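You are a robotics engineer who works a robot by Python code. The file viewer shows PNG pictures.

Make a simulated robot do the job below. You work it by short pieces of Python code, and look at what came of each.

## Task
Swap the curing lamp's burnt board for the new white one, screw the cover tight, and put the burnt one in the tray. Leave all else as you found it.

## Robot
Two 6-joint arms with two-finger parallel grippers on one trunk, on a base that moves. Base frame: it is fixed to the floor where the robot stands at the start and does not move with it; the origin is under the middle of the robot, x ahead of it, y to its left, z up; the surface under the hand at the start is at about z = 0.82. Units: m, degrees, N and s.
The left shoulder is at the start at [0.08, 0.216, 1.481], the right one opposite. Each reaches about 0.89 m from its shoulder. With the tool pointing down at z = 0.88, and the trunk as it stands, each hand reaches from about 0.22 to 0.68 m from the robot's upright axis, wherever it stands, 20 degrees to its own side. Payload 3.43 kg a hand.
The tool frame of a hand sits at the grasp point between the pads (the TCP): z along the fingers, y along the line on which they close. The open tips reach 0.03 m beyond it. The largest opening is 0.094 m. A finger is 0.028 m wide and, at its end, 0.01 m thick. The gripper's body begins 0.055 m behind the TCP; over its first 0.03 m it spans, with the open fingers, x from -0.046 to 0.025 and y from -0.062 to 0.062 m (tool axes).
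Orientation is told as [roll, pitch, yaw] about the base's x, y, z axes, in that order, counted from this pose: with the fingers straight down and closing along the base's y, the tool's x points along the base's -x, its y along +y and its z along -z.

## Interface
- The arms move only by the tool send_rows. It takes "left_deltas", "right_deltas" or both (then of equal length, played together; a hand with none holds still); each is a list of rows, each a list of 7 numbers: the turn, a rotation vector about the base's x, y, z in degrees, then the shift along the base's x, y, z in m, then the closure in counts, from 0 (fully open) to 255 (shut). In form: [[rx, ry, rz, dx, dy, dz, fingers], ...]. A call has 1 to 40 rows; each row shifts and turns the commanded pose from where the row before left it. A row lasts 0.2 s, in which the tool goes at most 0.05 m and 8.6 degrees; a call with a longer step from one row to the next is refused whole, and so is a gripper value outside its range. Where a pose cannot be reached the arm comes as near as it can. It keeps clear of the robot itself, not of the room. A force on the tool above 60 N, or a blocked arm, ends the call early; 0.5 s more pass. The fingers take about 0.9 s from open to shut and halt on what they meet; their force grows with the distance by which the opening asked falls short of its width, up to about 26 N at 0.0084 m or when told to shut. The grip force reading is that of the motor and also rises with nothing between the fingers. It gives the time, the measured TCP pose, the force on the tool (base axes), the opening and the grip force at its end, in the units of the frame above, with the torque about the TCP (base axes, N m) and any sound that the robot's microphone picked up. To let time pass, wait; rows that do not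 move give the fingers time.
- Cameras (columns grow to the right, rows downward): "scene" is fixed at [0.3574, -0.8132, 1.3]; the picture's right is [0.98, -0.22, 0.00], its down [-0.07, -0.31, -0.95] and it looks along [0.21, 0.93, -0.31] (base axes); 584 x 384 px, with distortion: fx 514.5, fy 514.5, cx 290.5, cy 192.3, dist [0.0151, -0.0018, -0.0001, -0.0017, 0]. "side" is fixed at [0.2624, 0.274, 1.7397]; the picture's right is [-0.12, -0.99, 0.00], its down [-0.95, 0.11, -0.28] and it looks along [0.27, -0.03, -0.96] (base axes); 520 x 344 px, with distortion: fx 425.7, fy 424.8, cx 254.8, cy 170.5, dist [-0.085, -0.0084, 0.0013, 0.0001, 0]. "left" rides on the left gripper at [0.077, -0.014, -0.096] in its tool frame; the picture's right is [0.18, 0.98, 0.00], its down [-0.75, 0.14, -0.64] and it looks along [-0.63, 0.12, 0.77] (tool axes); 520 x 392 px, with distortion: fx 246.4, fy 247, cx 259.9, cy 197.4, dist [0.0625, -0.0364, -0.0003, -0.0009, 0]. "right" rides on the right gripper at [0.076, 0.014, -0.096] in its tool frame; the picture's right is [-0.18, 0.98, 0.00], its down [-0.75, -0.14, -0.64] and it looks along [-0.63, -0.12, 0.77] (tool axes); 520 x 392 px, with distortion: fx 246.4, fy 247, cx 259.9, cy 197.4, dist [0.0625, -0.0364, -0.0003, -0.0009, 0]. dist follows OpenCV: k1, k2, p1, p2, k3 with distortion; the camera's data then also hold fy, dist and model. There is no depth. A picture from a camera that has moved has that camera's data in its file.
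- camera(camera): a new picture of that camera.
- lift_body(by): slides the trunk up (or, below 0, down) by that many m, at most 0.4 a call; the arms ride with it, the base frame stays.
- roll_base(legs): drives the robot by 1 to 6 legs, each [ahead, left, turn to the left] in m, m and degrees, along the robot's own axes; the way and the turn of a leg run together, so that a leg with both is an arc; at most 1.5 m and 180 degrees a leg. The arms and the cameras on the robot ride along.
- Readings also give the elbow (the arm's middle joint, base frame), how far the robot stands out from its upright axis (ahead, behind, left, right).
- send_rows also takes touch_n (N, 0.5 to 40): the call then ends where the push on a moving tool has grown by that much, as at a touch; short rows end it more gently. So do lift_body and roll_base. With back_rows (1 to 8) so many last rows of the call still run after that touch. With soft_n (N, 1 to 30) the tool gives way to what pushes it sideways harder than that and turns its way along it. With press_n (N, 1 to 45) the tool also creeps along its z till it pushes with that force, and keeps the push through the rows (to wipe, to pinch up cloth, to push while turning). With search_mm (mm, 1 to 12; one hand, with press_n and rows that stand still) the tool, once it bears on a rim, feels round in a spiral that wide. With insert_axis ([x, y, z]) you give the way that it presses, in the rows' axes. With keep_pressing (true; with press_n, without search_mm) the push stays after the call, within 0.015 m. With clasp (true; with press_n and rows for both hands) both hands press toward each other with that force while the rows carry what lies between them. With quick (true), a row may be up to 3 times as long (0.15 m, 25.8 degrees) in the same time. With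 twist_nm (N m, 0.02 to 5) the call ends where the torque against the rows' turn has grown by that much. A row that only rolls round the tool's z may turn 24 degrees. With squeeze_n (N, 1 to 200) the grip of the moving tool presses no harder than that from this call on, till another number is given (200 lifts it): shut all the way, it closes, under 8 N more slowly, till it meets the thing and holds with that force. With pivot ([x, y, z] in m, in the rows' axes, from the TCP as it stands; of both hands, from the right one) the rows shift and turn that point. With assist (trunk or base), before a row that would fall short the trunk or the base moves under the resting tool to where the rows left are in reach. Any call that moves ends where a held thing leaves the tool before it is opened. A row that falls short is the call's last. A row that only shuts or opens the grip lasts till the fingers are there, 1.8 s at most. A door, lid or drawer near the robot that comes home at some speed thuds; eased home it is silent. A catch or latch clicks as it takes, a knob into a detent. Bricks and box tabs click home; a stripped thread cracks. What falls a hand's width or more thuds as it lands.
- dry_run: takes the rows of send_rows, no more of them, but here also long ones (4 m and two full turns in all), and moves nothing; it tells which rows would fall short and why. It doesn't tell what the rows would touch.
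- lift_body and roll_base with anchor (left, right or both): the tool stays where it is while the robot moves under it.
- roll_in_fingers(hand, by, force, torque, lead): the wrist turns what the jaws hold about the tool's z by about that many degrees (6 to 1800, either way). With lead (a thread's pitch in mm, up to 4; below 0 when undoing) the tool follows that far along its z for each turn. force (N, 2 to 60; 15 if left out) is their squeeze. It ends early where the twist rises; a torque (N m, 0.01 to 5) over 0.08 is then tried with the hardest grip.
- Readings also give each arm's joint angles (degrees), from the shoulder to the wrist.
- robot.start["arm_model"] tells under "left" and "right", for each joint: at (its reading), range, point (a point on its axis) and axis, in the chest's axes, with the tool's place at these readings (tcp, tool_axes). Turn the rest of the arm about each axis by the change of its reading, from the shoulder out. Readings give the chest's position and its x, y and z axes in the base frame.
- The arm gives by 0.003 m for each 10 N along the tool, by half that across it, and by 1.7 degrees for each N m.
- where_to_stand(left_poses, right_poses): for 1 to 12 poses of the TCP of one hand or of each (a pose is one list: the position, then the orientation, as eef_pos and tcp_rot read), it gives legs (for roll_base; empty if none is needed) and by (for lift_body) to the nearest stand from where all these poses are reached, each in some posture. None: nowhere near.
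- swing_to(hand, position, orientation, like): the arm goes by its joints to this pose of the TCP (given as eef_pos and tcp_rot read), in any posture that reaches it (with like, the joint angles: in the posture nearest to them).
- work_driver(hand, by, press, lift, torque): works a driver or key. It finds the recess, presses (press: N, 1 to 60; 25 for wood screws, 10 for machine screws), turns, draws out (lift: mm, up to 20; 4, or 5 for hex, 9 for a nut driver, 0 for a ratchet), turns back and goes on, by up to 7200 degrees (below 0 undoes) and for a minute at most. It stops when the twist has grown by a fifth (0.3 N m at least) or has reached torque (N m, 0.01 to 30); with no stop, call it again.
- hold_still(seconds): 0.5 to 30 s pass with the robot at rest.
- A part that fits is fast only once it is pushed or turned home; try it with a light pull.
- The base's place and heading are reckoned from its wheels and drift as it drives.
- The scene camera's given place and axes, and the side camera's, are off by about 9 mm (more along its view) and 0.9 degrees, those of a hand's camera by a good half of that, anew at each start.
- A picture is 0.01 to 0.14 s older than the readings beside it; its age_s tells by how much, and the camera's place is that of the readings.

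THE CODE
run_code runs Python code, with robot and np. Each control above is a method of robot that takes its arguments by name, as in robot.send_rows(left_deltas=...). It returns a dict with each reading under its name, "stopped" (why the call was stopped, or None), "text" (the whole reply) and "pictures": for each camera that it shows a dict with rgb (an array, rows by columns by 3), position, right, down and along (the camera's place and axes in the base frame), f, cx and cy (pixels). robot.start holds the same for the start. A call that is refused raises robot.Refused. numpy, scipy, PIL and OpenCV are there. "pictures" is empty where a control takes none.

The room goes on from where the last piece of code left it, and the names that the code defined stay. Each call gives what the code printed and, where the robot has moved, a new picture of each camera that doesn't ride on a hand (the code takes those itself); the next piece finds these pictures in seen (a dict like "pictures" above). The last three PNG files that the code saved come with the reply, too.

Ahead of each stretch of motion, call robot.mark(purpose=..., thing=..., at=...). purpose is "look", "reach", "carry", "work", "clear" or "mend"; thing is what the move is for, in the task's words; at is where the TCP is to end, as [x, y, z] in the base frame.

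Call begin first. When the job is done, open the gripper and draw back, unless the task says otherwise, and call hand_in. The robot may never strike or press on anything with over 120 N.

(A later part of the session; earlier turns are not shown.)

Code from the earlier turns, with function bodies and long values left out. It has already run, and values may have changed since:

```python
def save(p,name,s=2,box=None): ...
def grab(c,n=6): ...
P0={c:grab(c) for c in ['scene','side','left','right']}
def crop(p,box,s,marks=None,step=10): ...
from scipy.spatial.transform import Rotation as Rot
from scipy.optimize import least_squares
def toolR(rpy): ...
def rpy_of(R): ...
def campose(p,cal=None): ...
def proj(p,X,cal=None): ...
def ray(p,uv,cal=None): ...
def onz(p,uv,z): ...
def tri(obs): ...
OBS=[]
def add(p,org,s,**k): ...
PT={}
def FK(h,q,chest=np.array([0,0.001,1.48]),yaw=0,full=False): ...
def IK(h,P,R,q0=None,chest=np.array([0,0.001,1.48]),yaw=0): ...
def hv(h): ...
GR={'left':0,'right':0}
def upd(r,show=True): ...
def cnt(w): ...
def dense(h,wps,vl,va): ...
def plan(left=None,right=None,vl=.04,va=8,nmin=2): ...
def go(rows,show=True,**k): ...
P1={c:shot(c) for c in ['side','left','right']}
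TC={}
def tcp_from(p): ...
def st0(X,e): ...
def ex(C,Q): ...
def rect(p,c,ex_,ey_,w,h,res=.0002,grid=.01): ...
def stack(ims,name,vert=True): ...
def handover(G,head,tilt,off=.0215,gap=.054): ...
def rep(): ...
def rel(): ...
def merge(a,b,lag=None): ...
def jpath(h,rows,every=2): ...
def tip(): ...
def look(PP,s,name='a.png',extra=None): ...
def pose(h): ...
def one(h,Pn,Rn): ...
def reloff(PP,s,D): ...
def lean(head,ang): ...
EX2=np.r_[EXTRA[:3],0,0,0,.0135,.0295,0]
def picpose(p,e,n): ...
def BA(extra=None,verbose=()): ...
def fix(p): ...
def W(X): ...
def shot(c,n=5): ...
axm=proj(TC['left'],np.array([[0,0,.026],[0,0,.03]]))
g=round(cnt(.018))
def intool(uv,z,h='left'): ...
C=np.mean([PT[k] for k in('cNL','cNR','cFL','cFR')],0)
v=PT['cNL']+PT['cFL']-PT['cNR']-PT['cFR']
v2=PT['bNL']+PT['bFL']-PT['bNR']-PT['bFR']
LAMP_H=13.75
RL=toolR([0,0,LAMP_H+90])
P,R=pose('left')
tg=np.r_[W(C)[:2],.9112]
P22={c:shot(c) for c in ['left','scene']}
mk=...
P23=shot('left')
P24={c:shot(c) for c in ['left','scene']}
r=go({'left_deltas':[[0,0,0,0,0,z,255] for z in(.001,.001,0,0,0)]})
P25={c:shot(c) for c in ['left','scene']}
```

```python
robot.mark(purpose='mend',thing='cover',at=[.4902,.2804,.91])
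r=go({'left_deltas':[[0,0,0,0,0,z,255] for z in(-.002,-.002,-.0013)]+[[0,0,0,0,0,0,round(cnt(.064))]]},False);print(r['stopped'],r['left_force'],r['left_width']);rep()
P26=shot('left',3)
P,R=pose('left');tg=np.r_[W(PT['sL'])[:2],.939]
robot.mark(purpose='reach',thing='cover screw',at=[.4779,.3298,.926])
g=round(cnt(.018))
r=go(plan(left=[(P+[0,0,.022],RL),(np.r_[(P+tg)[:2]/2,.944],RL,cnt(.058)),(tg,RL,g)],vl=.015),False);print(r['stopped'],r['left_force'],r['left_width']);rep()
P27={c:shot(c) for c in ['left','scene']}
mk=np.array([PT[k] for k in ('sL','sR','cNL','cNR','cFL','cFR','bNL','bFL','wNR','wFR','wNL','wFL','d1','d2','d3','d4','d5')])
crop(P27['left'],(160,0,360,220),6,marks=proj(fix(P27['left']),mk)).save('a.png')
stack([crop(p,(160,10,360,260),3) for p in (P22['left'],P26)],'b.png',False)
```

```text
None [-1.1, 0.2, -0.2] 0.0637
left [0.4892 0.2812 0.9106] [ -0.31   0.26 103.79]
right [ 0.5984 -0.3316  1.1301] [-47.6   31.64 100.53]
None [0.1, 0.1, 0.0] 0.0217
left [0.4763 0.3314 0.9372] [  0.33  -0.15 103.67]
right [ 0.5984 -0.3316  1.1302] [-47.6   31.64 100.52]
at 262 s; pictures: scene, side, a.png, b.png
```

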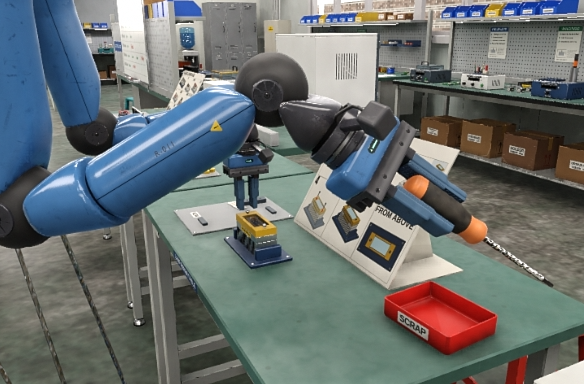

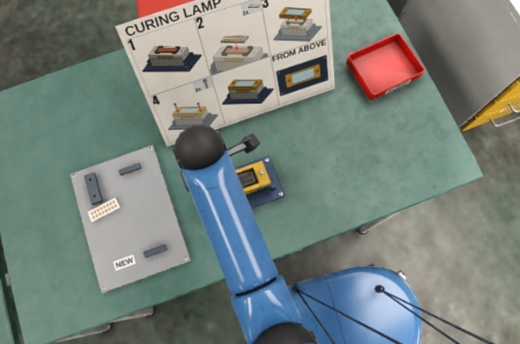

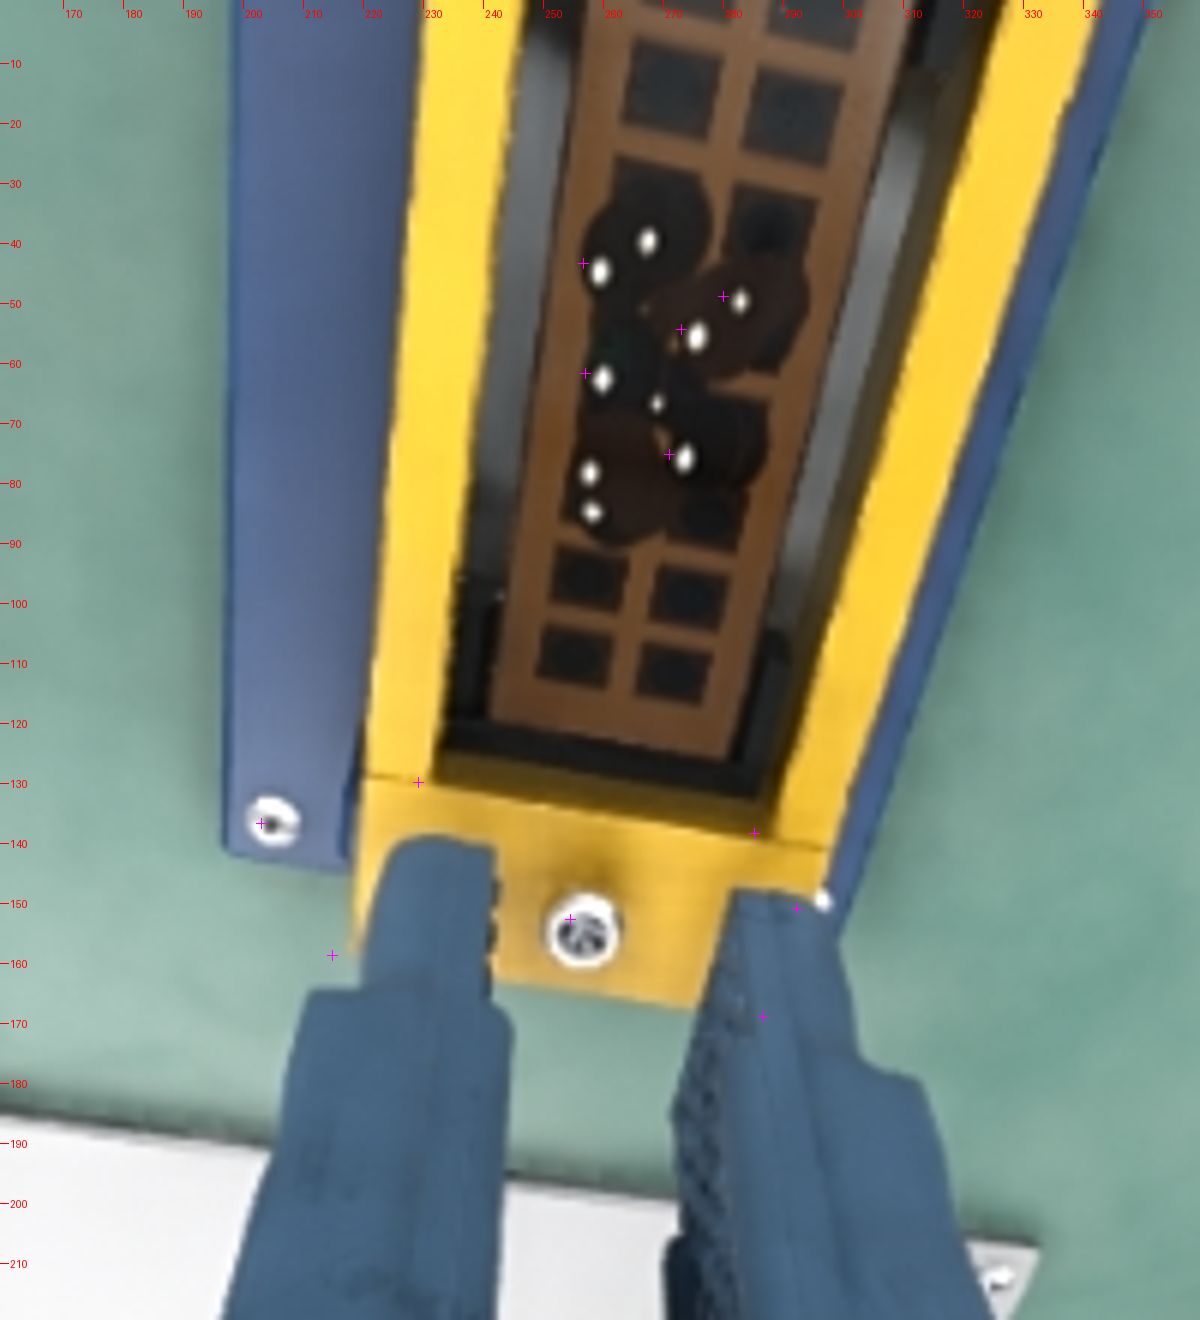

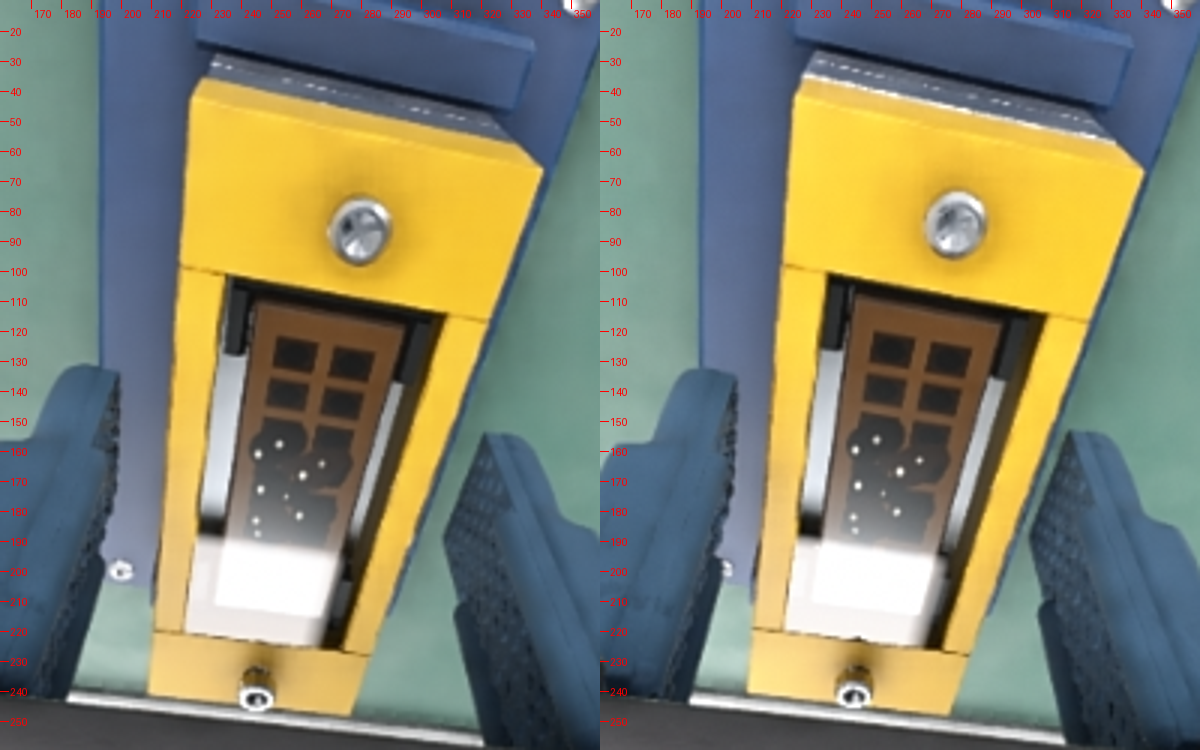

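```python
def loc(p,org,s,**k):
    X=np.array([PT[n] for n in k]);uv=np.array([[org[0]+x/s-.5,org[1]+y/s-.5] for x,y in k.values()])
    f=lambda n:np.r_[((proj(picpose(p,EX2,n),X)-uv)/.35).ravel(),n/([.001]*3+[np.radians(.1)]*3)]
    q=least_squares(f,np.zeros(6),x_scale=.001);p['nz']=q.x;P,R=tcp_from(fix(p));print('loc',P,rpy_of(R).round(2),'nz',(q.x[:3]*1000).round(1),'res',(q.fun[:-6]*.35).round(1));return P,R
def px(org,s,x,y): return (org[0]+x/s-.5,org[1]+y/s-.5)
def step(dl,g=None,fr=((.45,.3),(.4,.4),(.15,.22),(0,.08)),rot=(0,0,0),h='left'):
    return {h+'_deltas':[[*(np.array(rot)*f),dl[0]*f,dl[1]*f,dl[2]*k,GR[h] if g is None else g] for f,k in fr]}
kw=dict(bFL=(273,822),d1=(740,301),d2=(697,336),d3=(684,458),d4=(600,271),d5=(603,378),pFR=None);kw.pop('pFR')
add(P27['left'],(160,0),6,**kw)
P,R=loc(P27['left'],(160,0),6,**kw)
s_=onz(fix(P27['left']),px((160,0),6,582,935),.8997);dl=np.r_[s_[:2],.9256]-P;print(s_,dl)
r=go(step(dl),False);print(r['stopped'],r['left_force'],r['left_width'])
P28=shot('left');crop(P28,(200,110,320,220),8,marks=axm).save('a.png')
```

```text
loc [0.477  0.3307 0.9381] [  0.41  -0.24 103.72] nz [ 1.5 -0.   0.8] res [-0.   0.3 -0.1  0.2  0.1 -0.2  0.1 -0.   0.  -0.2 -0.2  0.1]
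[0.4779 0.3303 0.8997] [ 0.0009 -0.0004 -0.0125]
None [-1.2, -1.6, 0.2] 0.0177
at 263 s; pictures: scene, side, a.png
```

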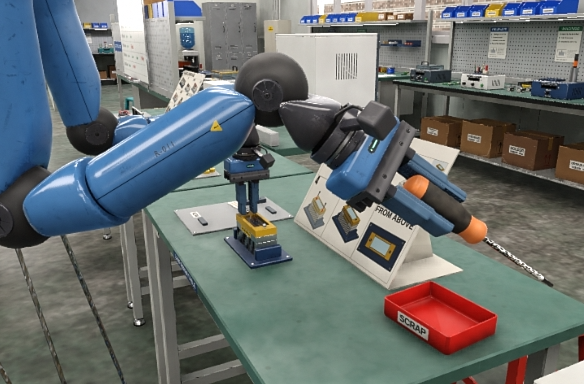

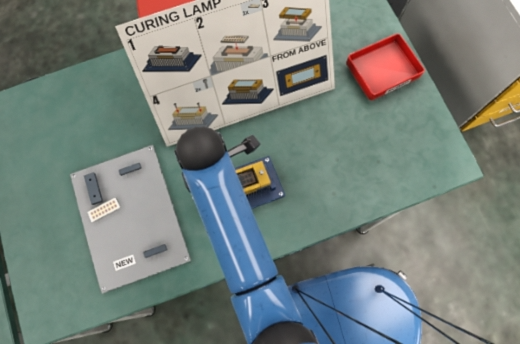

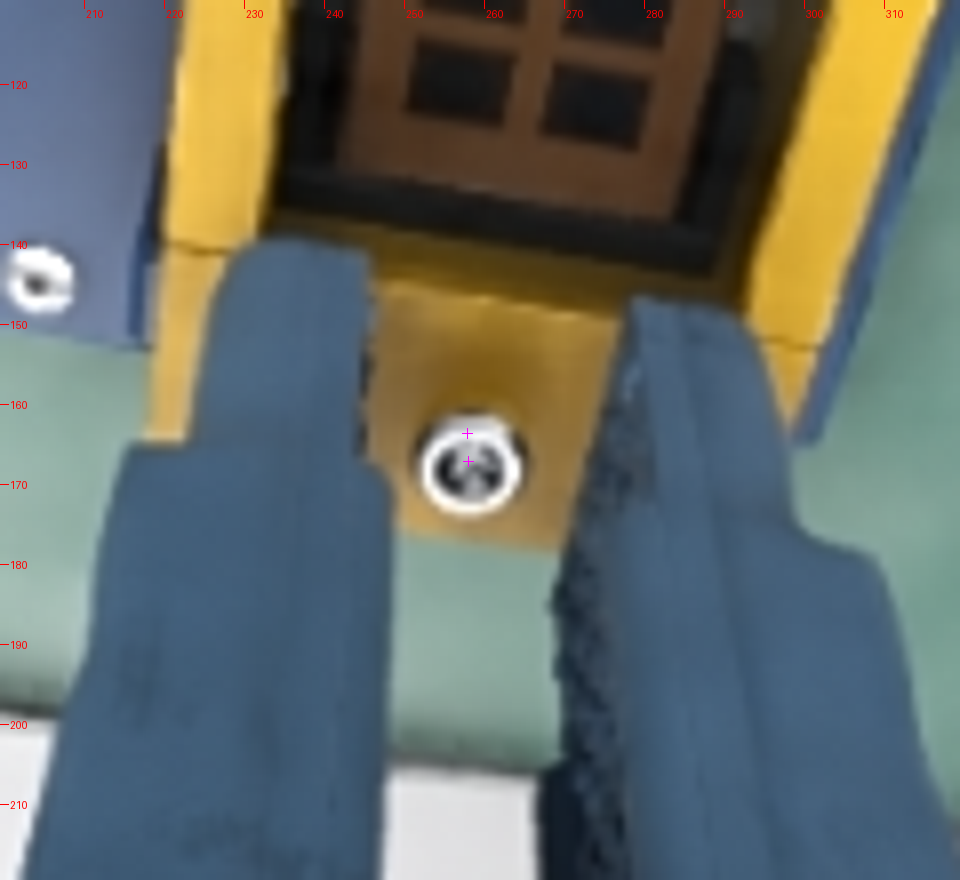

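```python
P_a=pose('left')[0]
robot.mark(purpose='work',thing='cover screw',at=P_a.tolist())
r=upd(robot.roll_in_fingers(hand='left',by=-720,lead=-.7,force=15));print(pose('left')[0]-P_a)
P29={c:shot(c) for c in ['left','scene']}
stack([crop(P29['left'],(220,120,300,210),7,marks=axm),crop(P29['scene'],(228,190,273,235),14)],'a.png',False)
```

```text
t: 281.6
left_eef_pos: [0.4797, 0.3305, 0.9311]
left_tcp_rot: [0.4, -0.2, 164.0]
left_force: [0.6, -0.1, -0.8]
left_torque: [0.01, -0.01, 0.02]
left_width: 0.0083
left_gripper_force: 19.3
left_joint angles: [8.5, 4.9, 0.0, 94.2, 0.2, -99.5, 147.7]
left_elbow: [0.1717, 0.2426, 1.1227]
right_eef_pos: [0.5988, -0.3314, 1.1296]
right_tcp_rot: [-47.7, 31.7, 100.5]
right_force: [0.7, -1.0, -0.5]
right_torque: [0.01, 0.02, 0.0]
right_width: 0.0301
right_gripper_force: 25.8
right_joint angles: [25.1, -7.4, 0.0, 128.3, 2.0, -65.9, -131.9]
right_elbow: [0.1602, -0.1984, 1.1164]
trunk travel left (down, up): [-0.812, 0.028]
robot x, y, heading: [0.0599, -0.0025, 8.0]
stands out: [0.564, 0.381, 0.326, 0.459]
chest position: [0.0592, -0.0015, 1.4799]
chest axes: [[0.9906, 0.1368, -0.0003], [-0.1368, 0.9906, 0.0001], [0.0003, 0.0, 1.0]]
fingers rolled: -420.0
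strokes: 3
stopped: it has come off its thread and is still held
[ 0.0005 -0.0003  0.0052]
at 282 s; pictures: scene, side, a.png
```

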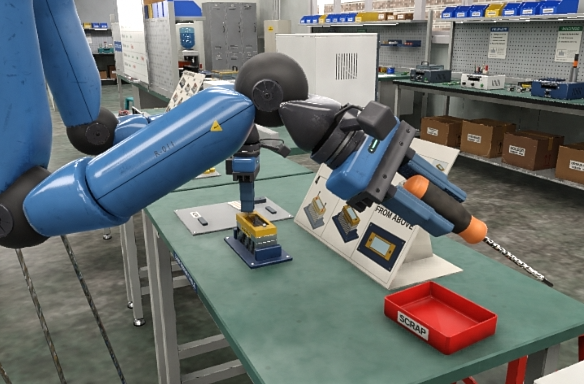

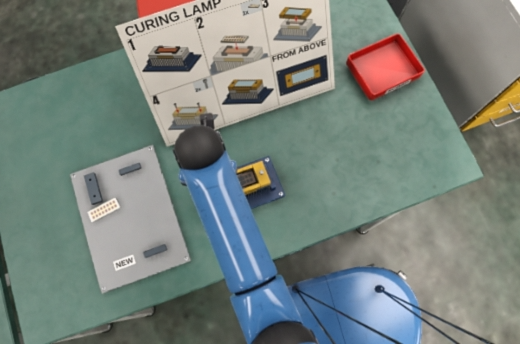

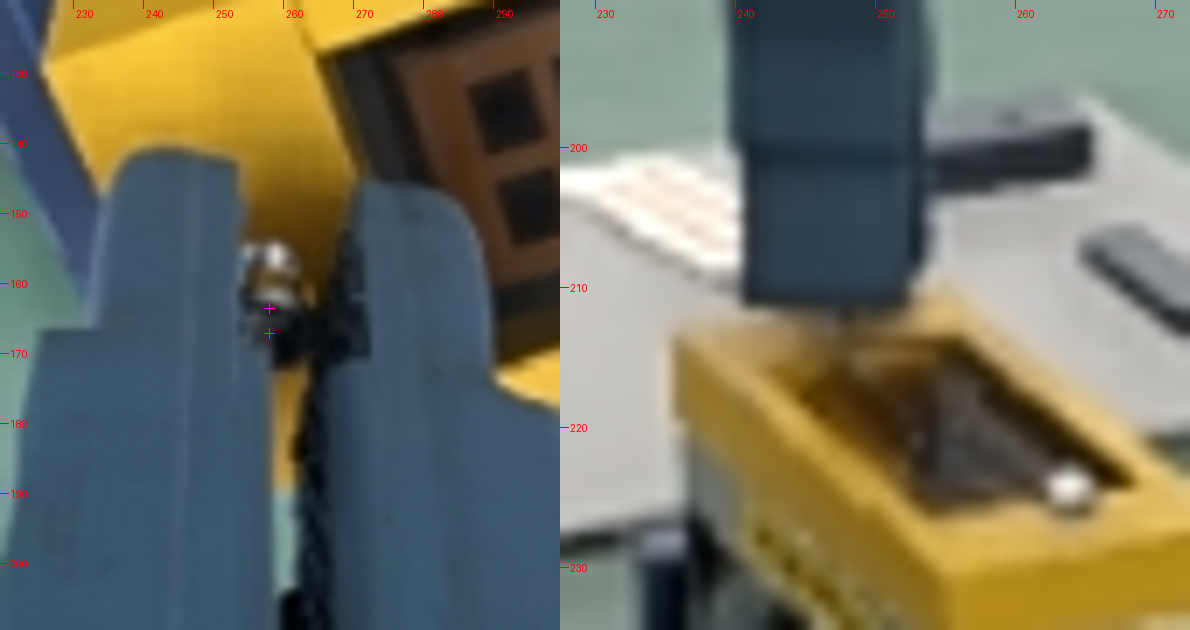

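```python
print(PT['hF'],PT['hN'])
for dz in (.055,.065,.075):
    ch=np.array([.0595,-.002,1.4805-dz]);print(dz)
    for n,X in (('L',[.478,.33,.947]),('R',[.502,.2306,.947]),('hF',[*PT['hF'][:2],.869]),('hN',[*PT['hN'][:2],.869]),('new',[.478,.582,.855])):
        print('  ',n,IK('left',np.array(X),RL,[10,20,0,80,0,-95,80],ch,7.87))
```

```text
[0.5494 0.6091 0.8369] [0.5102 0.5994 0.8372]
0.055
   L (array([   8.4,    6.1,    0. ,  105.5,    0. , -111.6,   87.5]), 0.0, 3.4)
   R (array([  -6.7,    7.4,    0. ,  103.8,    0. , -111.3,  102.6]), 0.0, 3.7)
   hF (array([ 33.4,  51.1,   0. ,  16.9,  -0. , -68. ,  62.5]), 0.0, 14.9)
   hN (array([ 35.4,  35.5,   0. ,  47. ,  -0. , -82.5,  60.5]), 0.0, 32.5)
   new (array([ 36.4,  27.8,   0. ,  57.6,  -0. , -85.4,  59.5]), 0.0, 29.6)
0.065
   L (array([   8.4,    6.6,    0. ,  106.8,    0. , -113.4,   87.5]), 0.0, 1.6)
   R (array([  -6.7,    7.9,    0. ,  105.2,    0. , -113. ,  102.6]), 0.0, 2.0)
   hF (array([ 33.4,  47. ,   0. ,  27.2,  -0. , -74.2,  62.5]), 0.0, 25.2)
   hN (array([ 35.4,  34.9,   0. ,  49.9,  -0. , -84.8,  60.5]), 0.0, 30.2)
   new (array([ 36.4,  27.4,   0. ,  60.1,  -0. , -87.5,  59.5]), 0.0, 27.5)
0.075
   L (array([   8.4,    7. ,    0. ,  108.1,    0. , -115.2,   87.5]), 0.0, -0.2)
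   R (array([  -6.7,    8.3,    0. ,  106.4,    0. , -114.8,  102.6]), 0.0, 0.2)
   hF (array([ 33.4,  45.2,   0. ,  32.7,  -0. , -77.9,  62.5]), 0.0, 30.7)
   hN (array([ 35.4,  34.4,   0. ,  52.6,  -0. , -87. ,  60.5]), 0.0, 28.0)
   new (array([ 36.4,  27.1,   0. ,  62.4,  -0. , -89.5,  59.5]), 0.0, 25.5)
at 282 s; pictures: none, as the robot has not moved
```

```python
GR['left']=255
P,R=pose('left');tg=np.r_[W(PT['hF'])[:2],.961]
robot.mark(purpose='carry',thing='cover screw',at=[*tg[:2],.873])
up=[[0,0,0,0,0,z,255] for z in(.003,.005,.007,.008)]
_pose=pose
def plan_after(pre,h,wps,**k):
    global pose
    P,R=_pose(h)
    for w in pre: P=P+w[3:6];R=Rot.from_rotvec(w[:3],degrees=True).as_matrix()@R
    g0=GR[h];GR[h]=pre[-1][6];pose=lambda hh:(P,R)
    try: rows=plan(**{h:wps},**k)
    finally: pose=_pose;GR[h]=g0
    return {h+'_deltas':pre+rows[h+'_deltas']}
rows=plan_after(up,'left',[((P+tg)/2+[0,0,.022],toolR([0,0,134])),(tg,RL)],vl=.035)
t=robot.dry_run(**rows)['text'];print(t)
assert 'every row' in t
r=go(rows,False,squeeze_n=18);print(r['stopped'],r['left_width'],r['left_force']);rep()
P30={c:shot(c) for c in ['left','scene']}
crop(P30['left'],(180,60,400,220),7).save('a.png')
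if r['stopped'] is None:
    r=upd(robot.lift_body(by=-.065));rep()
    P31={c:shot(c) for c in ['left','scene']}
    crop(P31['left'],(180,60,420,220),6).save('b.png')
    stack([crop(p['scene'],(240,160,280,215),14) for p in (P30,P31)],'c.png',False)
```

```text
every row is in reach
None 0.0083 [0.8, 0.1, 0.4]
left [0.5468 0.6105 0.9619] [  0.    -0.1  103.87]
right [ 0.5983 -0.3315  1.1302] [-47.6   31.64 100.52]
t: 286.4
left_eef_pos: [0.5473, 0.6111, 0.898]
left_tcp_rot: [-0.1, -0.1, 103.9]
left_force: [0.5, -0.3, -0.7]
left_torque: [0.01, -0.01, 0.03]
left_width: 0.0083
left_gripper_force: 19.1
left_joint angles: [33.6, 42.9, 0.0, 40.7, 0.0, -83.4, 62.5]
left_elbow: [0.3146, 0.4057, 1.1732]
right_eef_pos: [0.5985, -0.3312, 1.0651]
right_tcp_rot: [-47.7, 31.7, 100.5]
right_force: [-0.2, 0.7, -0.5]
right_torque: [0.0, 0.06, 0.01]
right_width: 0.0301
right_gripper_force: 26.1
right_joint angles: [25.0, -7.4, 0.0, 128.4, 1.9, -65.9, -131.9]
right_elbow: [0.1549, -0.199, 1.0524]
trunk travel left (down, up): [-0.747, 0.093]
robot x, y, heading: [0.0599, -0.0025, 8.0]
stands out: [0.621, 0.381, 0.592, 0.459]
chest position: [0.0589, -0.0007, 1.4142]
chest axes: [[0.9906, 0.1368, -0.0002], [-0.1368, 0.9906, 0.0001], [0.0002, -0.0001, 1.0]]
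left [0.5467 0.6105 0.8979] [ -0.07  -0.15 103.92]
right [ 0.5977 -0.3311  1.0651] [-47.67  31.68 100.46]
at 286 s; pictures: scene, side, a.png, b.png, c.png
```

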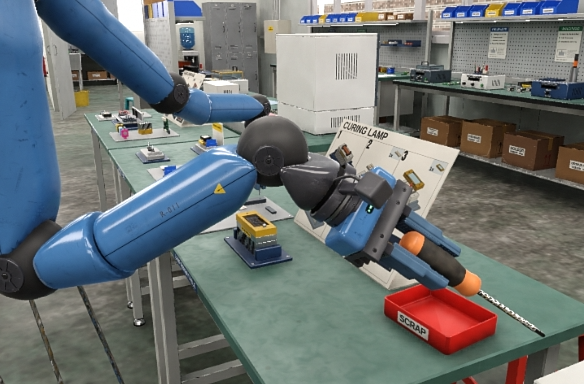

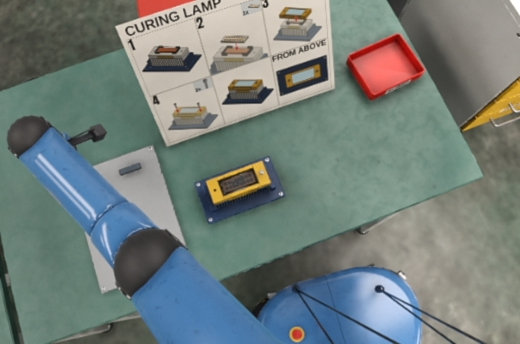

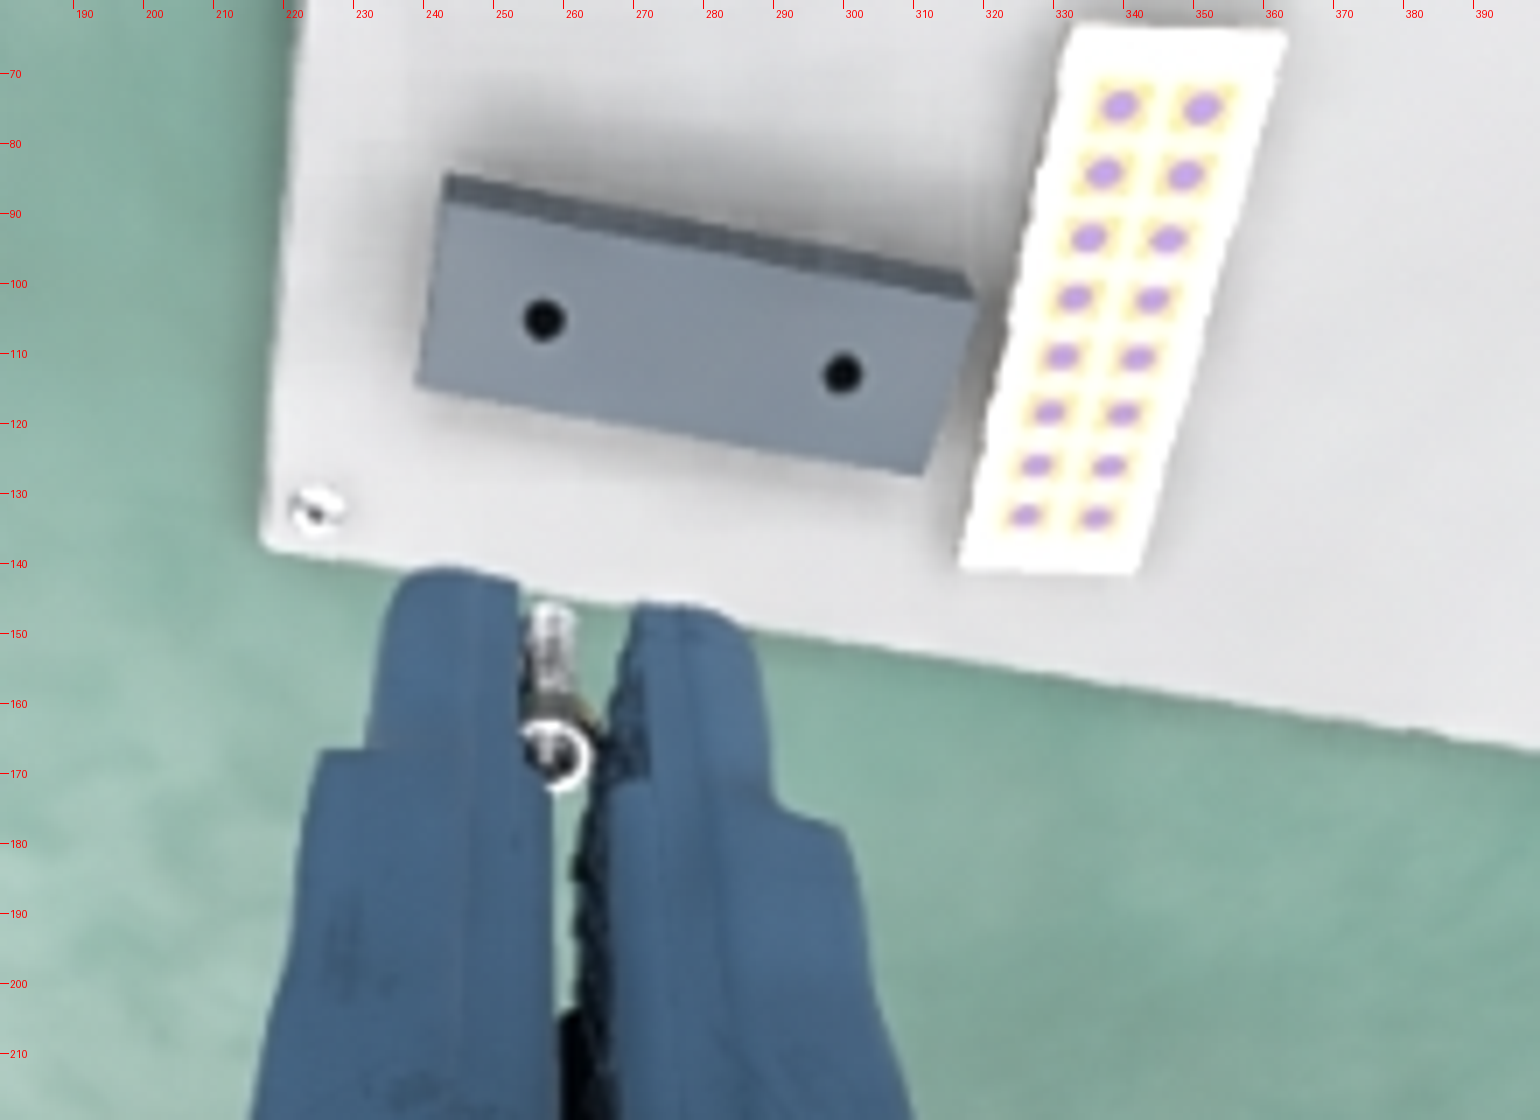

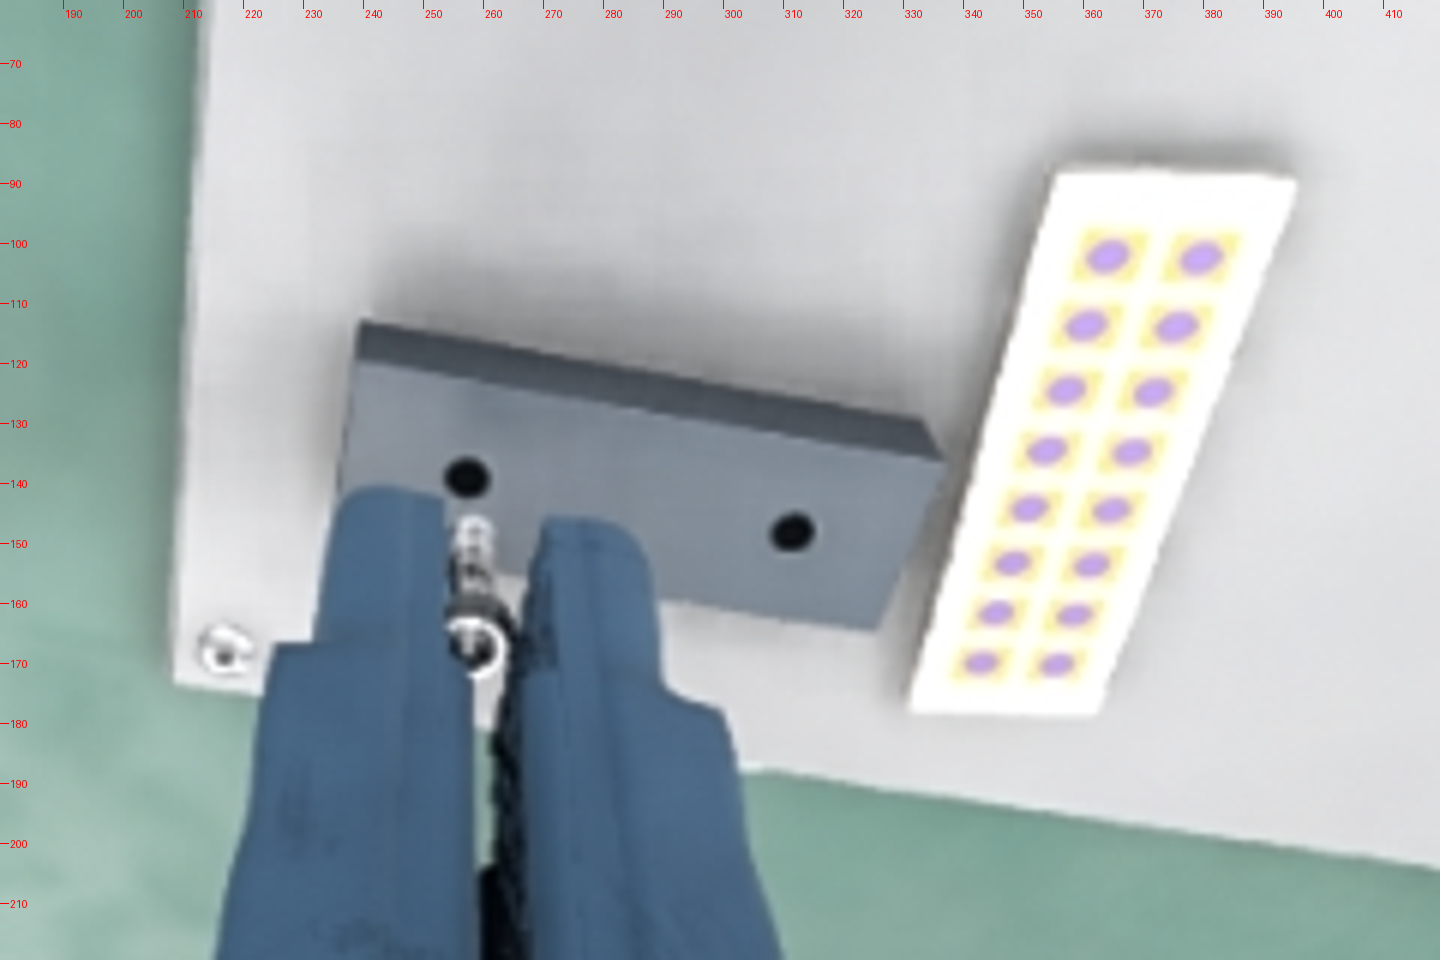

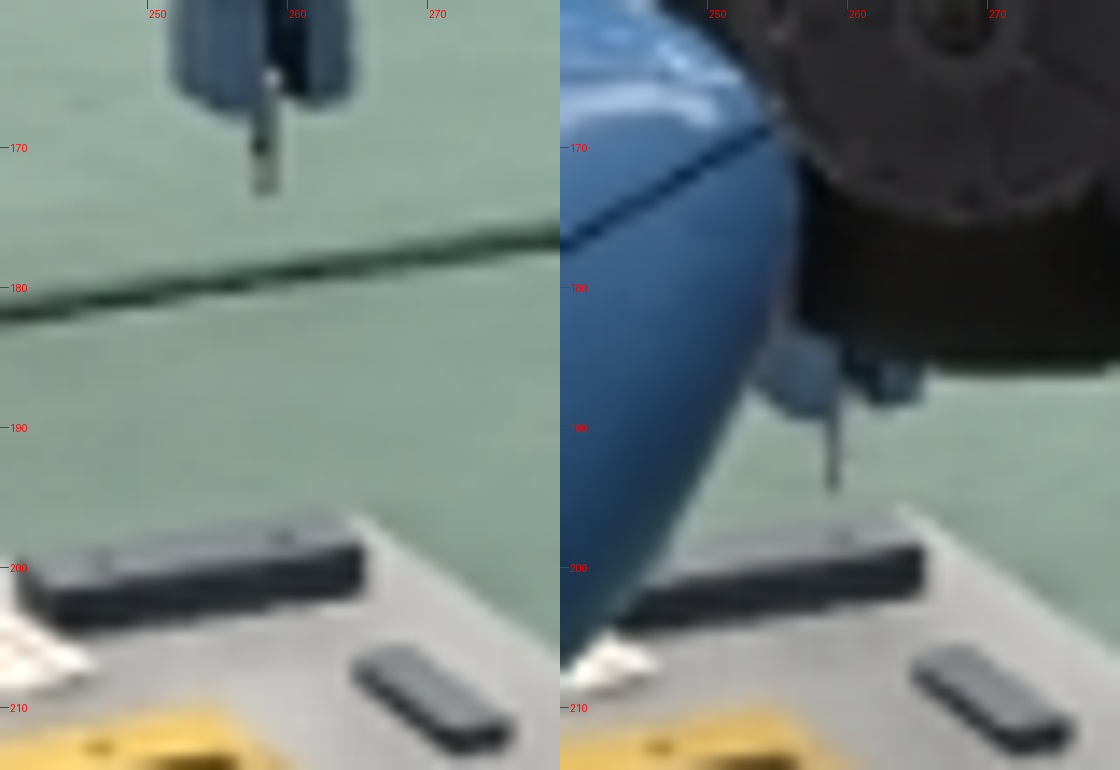

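```python
add(P30['left'],(180,60),7,hF=(544,320),hN=(842,373),pFL=(318,511),lF1=(1120,106),lN1=(1203,108),lF4=(1075,297),lN4=(1153,299),lF8=(1025,516),lN8=(1096,518),nFR=(1070,26),nNR=(1289,31),nFL=(957,570),nNL=(1138,575),kNR=(978,302),kNL=(922,476),kFR=(441,200),kFL=(414,385),kbNR=(963,272),kbFR=(445,173))
add(P31['left'],(180,60),6,hF=(467,478),hN=(792,532),pFL=(226,652),lF1=(1108,256),lN1=(1201,258),lF4=(1048,450),lN4=(1132,452),lF8=(981,663),lN8=(1057,665),nFR=(1057,172),nNR=(1299,178),nFL=(907,712),nNL=(1098,717),kNR=(947,462),kNL=(876,633),kFR=(356,359),kbNR=(923,419),kbFR=(360,319))
add(P1['left'],(205,85),8,lN8=(1393,200),lF8=(1385,273),nNL=(1469,125),nFL=(1443,316))
add(P0['side'],(60,135),8,pFL=(110,325))
OBS[:]=[o for o in OBS if not(o[1]['cam']=='scene' and o[0] in('nFR','nNR'))]
BA(ex,['hF','hN','pFL','lF1','lN1','lF4','lN4','lF8','lN8','nFR','nNR','nFL','nNL','kNR','kNL','kFR','kbNR','kbFR','d1','d3','sL','sR'])
q=fix(P31['left']);P,R=tcp_from(q);print(P,R.T@(PT['hF']-P))
print([proj(TC['left'],np.array([x,0,z])) for x,z in((0,.0257),(0,.049),(.002,.049))])
```

```text
extra [ 1.0144  0.6729 -2.0387 -0.2332 -0.1303  1.3414 13.5961 29.6666  0.873 ] rms 0.5574690831582604
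scene [-10.3  -3.3  -2.4] [ 0.87 -0.86  0.27] sd [2.  2.4 3.1] [0.11 0.1  0.15]
side [ 1.9  0.1 -0.2] [ 0.29 -0.01  0.11] sd [2.4 3.1 1.4] [0.2  0.14 0.08]
left [ 0.2 -0.9 -5.8] [-0.16  0.48  0.45] sd [0.2 0.4 0.5] [0.07 0.07 0.07]
right [-3.4  2.9 -3.5] [-0.04  0.22 -0.39] sd [0.3 0.4 0.6] [0.08 0.08 0.07]
hF [0.5485 0.6085 0.8381] [0.7 0.7 1. ] [('le', 0.1), ('si', 0.2), ('sc', 0.3), ('le', 0.2), ('le', 0.1)]
hN [0.5098 0.599  0.838 ] [0.7 0.7 0.9] [('le', 0.0), ('le', 0.0), ('sc', 0.1), ('le', 0.1), ('le', 0.1)]
pFL [0.5659 0.6494 0.8291] [0.8 1.3 1.9] [('le', 0.1), ('le', 0.1), ('si', 0.1)]
lF1 [0.4933 0.5588 0.8316] [0.7 0.6 0.9] [('le', 0.1), ('le', 0.0), ('le', 0.0), ('le', 0.1)]
lN1 [0.4839 0.5549 0.8317] [0.6 0.6 0.9] [('le', 0.1), ('le', 0.1), ('le', 0.0), ('le', 0.0)]
lF4 [0.4847 0.5799 0.8316] [0.7 0.6 0.9] [('le', 0.1), ('le', 0.1), ('le', 0.2), ('le', 0.1)]
lN4 [0.4752 0.576  0.8316] [0.7 0.6 0.9] [('le', 0.1), ('le', 0.1), ('le', 0.1), ('le', 0.0)]
lF8 [0.4731 0.6082 0.8315] [0.7 0.7 1. ] [('le', 0.2), ('le', 0.1), ('le', 0.1)]
lN8 [0.4636 0.6043 0.8315] [0.7 0.7 1. ] [('le', 0.1), ('le', 0.1), ('le', 0.1)]
nFR [0.5039 0.5541 0.8313] [0.7 0.6 0.9] [('le', 0.3), ('si', 0.9), ('le', 0.3), ('le', 0.1), ('le', 0.2)]
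nNR [0.4796 0.5442 0.8305] [0.6 0.6 0.9] [('le', 0.2), ('le', 0.5), ('le', 0.2), ('le', 0.3)]
nFL [0.4774 0.6191 0.8315] [0.7 0.7 1. ] [('le', 0.1), ('le', 0.1), ('le', 0.2)]
nNL [0.4528 0.6092 0.8314] [0.7 0.7 1. ] [('le', 0.1), ('le', 0.1), ('le', 0.0)]
kNR [0.4995 0.5833 0.8407] [1.4 1.  2.7] [('le', 0.2), ('le', 0.2)]
kNL [0.4936 0.6059 0.8405] [1.4 1.2 2.6] [('le', 0.1), ('le', 0.1)]
kFR [0.5657 0.6    0.8393] [0.8 1.4 3.3] [('le', 0.1), ('le', 0.1)]
kbNR [0.4989 0.5837 0.828 ] [1.5 1.  3.1] [('le', 0.1), ('le', 0.1)]
kbFR [0.5657 0.6004 0.8272] [0.8 1.5 3.8] [('le', 0.1), ('le', 0.1)]
d1 [0.4876 0.2735 0.8891] [0.4 0.4 0.5] [('ri', 0.2), ('ri', 0.1), ('le', 0.3), ('le', 0.1), ('ri', 0.4), ('le', 0.1), ('le', 0.1)]
d3 [0.4865 0.2865 0.8893] [0.4 0.4 0.5] [('ri', 0.1), ('ri', 0.1), ('le', 0.2), ('le', 0.1), ('ri', 0.2), ('le', 0.2), ('le', 0.1)]
sL [0.4777 0.3298 0.8976] [0.4 0.4 0.5] [('si', 0.3), ('sc', 0.3), ('le', 0.0), ('ri', 0.1), ('le', 0.2), ('ri', 0.3), ('ri', 0.2), ('le', 0.2)]
sR [0.5021 0.2306 0.8974] [0.4 0.4 0.5] [('si', 0.5), ('ri', 0.0), ('le', 0.3), ('sc', 0.1), ('ri', 0.4), ('ri', 0.2), ('le', 0.4), ('ri', 0.1)]
[0.5476 0.6094 0.8977] [ 0.0013 -0.0006  0.0596]
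[array([258.1414, 167.3463]), array([257.9752, 148.3196]), array([258.5023, 145.6826])]
at 286 s; pictures: none, as the robot has not moved
```

```python
dl=R@np.array([.001,-.0006,.008])
r=go(step(dl),False);rep()
P32={c:shot(c) for c in ['left','scene']}
stack([crop(P32['left'],(225,120,325,190),10,marks=proj(TC['left'],np.array([[0,0,.049],[0,0,.0516]]))),crop(P32['scene'],(245,180,275,210),20)],'a.png',False)
def blob(p,uv,rad=5,dark=True,ch=None):
    a=p['rgb'].astype(float);a=a.mean(2) if ch is None else a[...,ch]
    u,v=uv
    for it in range(4):
        U,V=np.meshgrid(np.arange(int(round(u))-rad-1,int(round(u))+rad+2),np.arange(int(round(v))-rad-1,int(round(v))+rad+2))
        m=np.hypot(U-u,V-v)<=rad;w=a[V,U]*(-1 if dark else 1)
        lo,hi=np.percentile(w[m],25),w[m].max();w=np.clip((w-lo)/(hi-lo)-.25,0,.5)*m
        u,v=(w*U).sum()/w.sum(),(w*V).sum()/w.sum()
    return np.array([u,v])
def autoloc(p,spec):
    k={}
    for n,(rad,dark,ch) in spec.items(): k[n]=blob(p,proj(fix(p),PT[n]),rad,dark,ch)+.5
    return loc(p,(0,0),1,**k)
LED={n:(5,True,1) for n in('lF1','lN1','lF4','lN4','lF8','lN8')}
P,R=autoloc(P32['left'],{**LED,'hN':(7,True,None)});print(R.T@(PT['hF']-P))
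```

```text
left [0.547  0.6095 0.889 ] [ -0.09  -0.13 103.95]
right [ 0.598  -0.3316  1.0646] [-47.65  31.74 100.54]
loc [0.5483 0.6085 0.8888] [ -0.09  -0.15 103.89] nz [ 0.7 -0.4  0.1] res [ 0.   0.   0.1  0.   0.   0.   0.1  0.  -0.   0.1 -0.1  0.1 -0.2 -0.2]
[ 0.0002 -0.0001  0.0507]
at 288 s; pictures: scene, side, a.png
```

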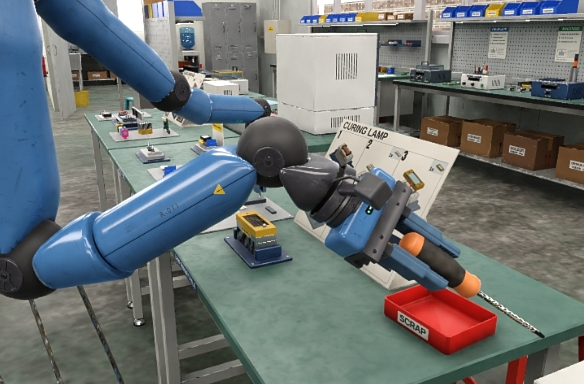

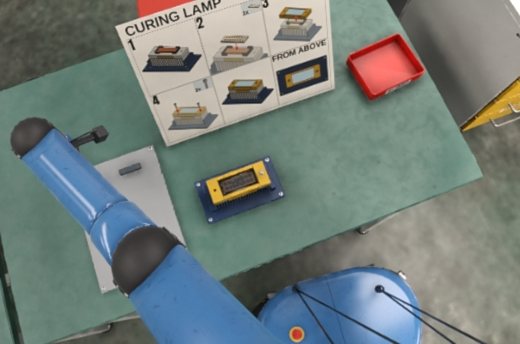

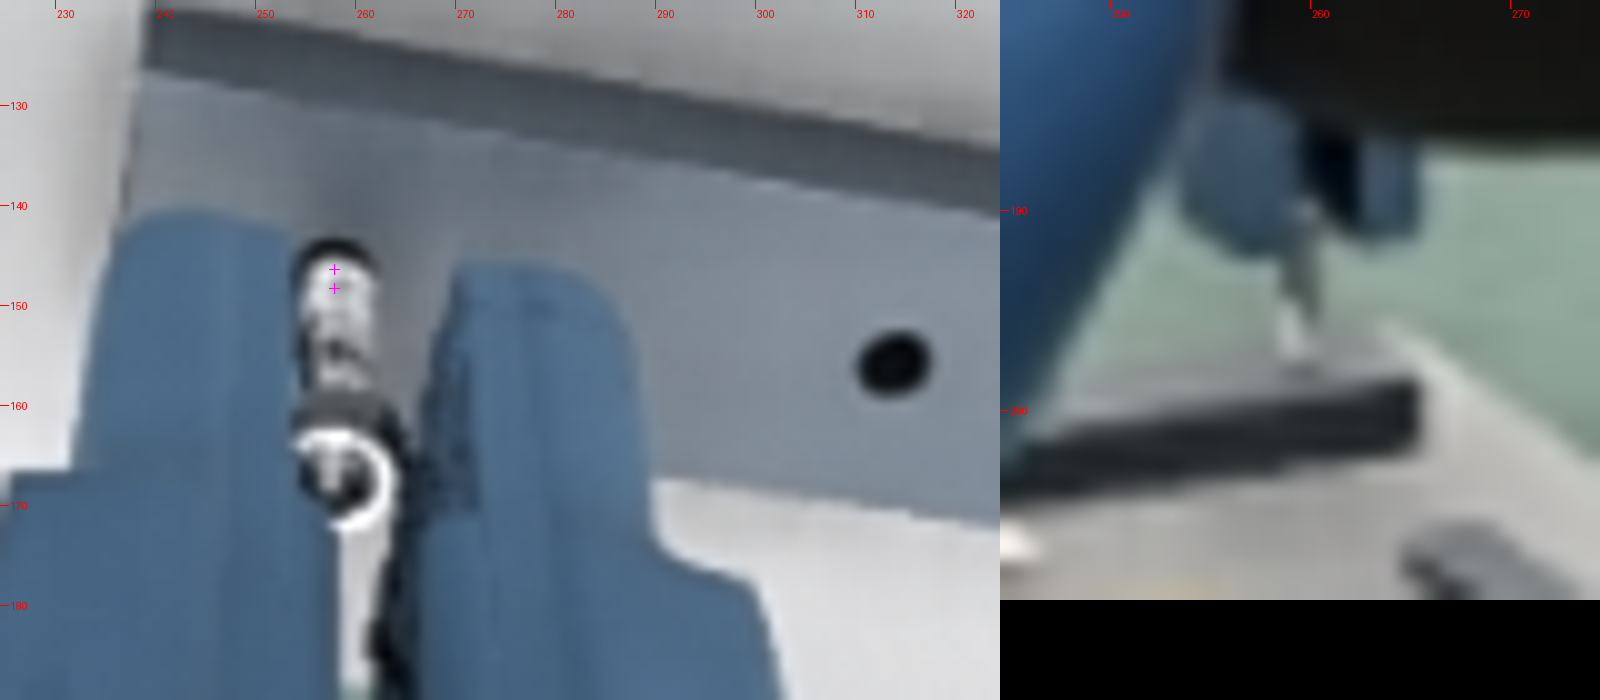

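```python
r=go({'left_deltas':[[0,0,0,0,0,-z,255] for z in [.001]*4+[.0015]*4+[.001]*3]},False,touch_n=2);print(r['stopped'],r['left_force'],r['left_width']);rep()
P33={c:shot(c) for c in ['left','scene']}
stack([crop(P33['left'],(225,120,325,190),10),crop(P33['scene'],(245,180,275,210),20)],'a.png',False)
P,R=autoloc(P33['left'],{**LED,'hN':(7,True,None)});print(R.T@(PT['hF']-P))
```

```text
None [0.6, -1.4, 0.3] 0.0083
left [0.5475 0.6098 0.8759] [ -0.03  -0.12 103.94]
right [ 0.5984 -0.3319  1.0648] [-47.65  31.74 100.54]
loc [0.5484 0.6089 0.876 ] [  0.04  -0.12 103.88] nz [ 0.5 -0.7 -0.2] res [ 0.  -0.   0.1  0.   0.   0.1  0.   0.  -0.1  0.  -0.  -0.  -0.1 -0.2]
[ 0.0005 -0.      0.0379]
at 290 s; pictures: scene, side, a.png
```

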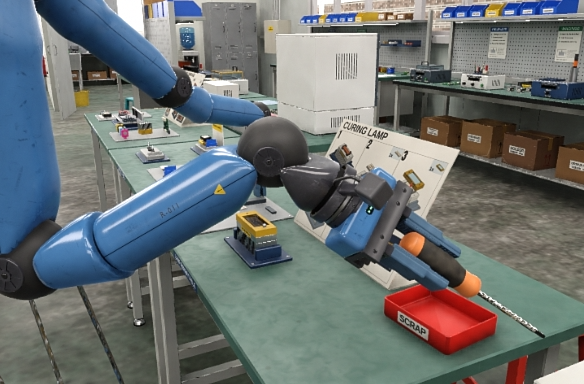

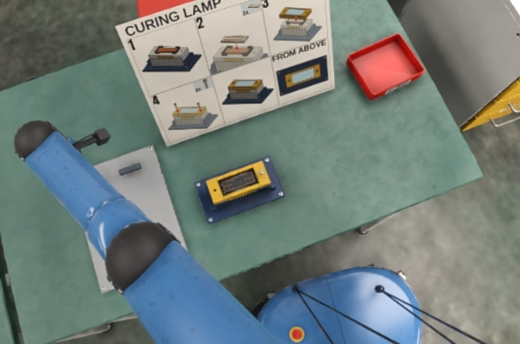

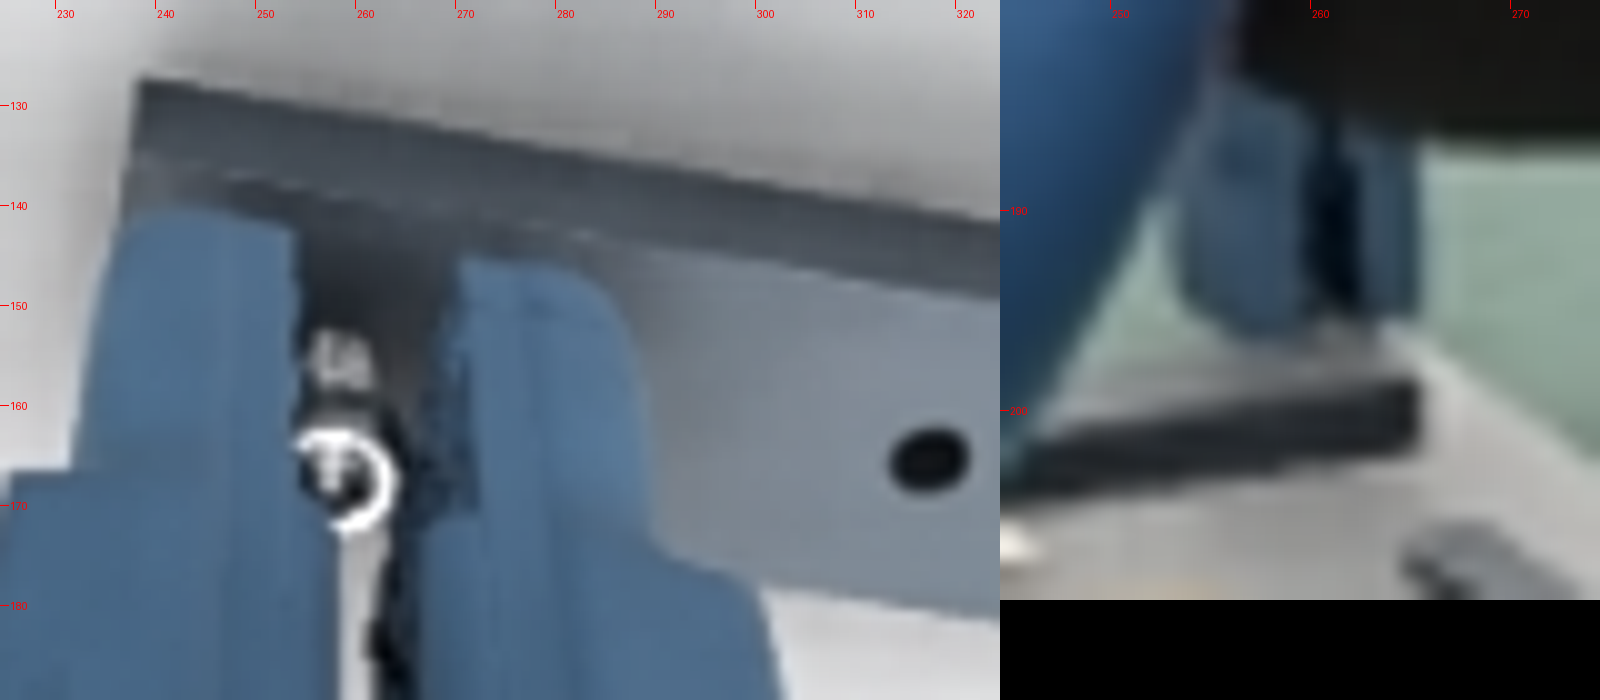

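```python
g=round(cnt(.018))
robot.mark(purpose='clear',thing='cover screw',at=[.5485,.6085,.9])
r=go({'left_deltas':[[0,0,0,0,0,0,g]]},False);P34=shot('left')
P,R=pose('left');tg=np.r_[W(PT['sR'])[:2],.9385]
robot.mark(purpose='reach',thing='cover screw',at=[.5021,.2306,.9256])
rows=plan(left=[(P+[0,0,.025],RL),([.532,.46,.955],RL),([.508,.27,.952],RL),(tg,RL)],vl=.035)
t=robot.dry_run(**rows)['text'];print(t);assert 'every row' in t
r=go(rows,False);print(r['stopped']);rep()
P35=shot('left')
P,R=autoloc(P35,{'bFR':(8,False,0),'bNR':(8,False,0)})
crop(P35,(180,50,340,200),6,marks=proj(fix(P35),np.array([np.r_[PT['sR'][:2],.8997],PT['bFR'],PT['bNR']]))).save('a.png')
crop(P34,(225,120,325,190),10,marks=axm).save('b.png')
```

```text
every row is in reach
None
left [0.5021 0.2315 0.9397] [  0.04   0.29 103.49]
right [ 0.5982 -0.3319  1.065 ] [-47.66  31.74 100.48]
loc [0.502  0.2306 0.9401] [  0.06   0.28 103.48] nz [0.5 0.1 1. ] res [-0.3 -0.1  0.2  0.2]
at 294 s; pictures: scene, side, a.png, b.png
```

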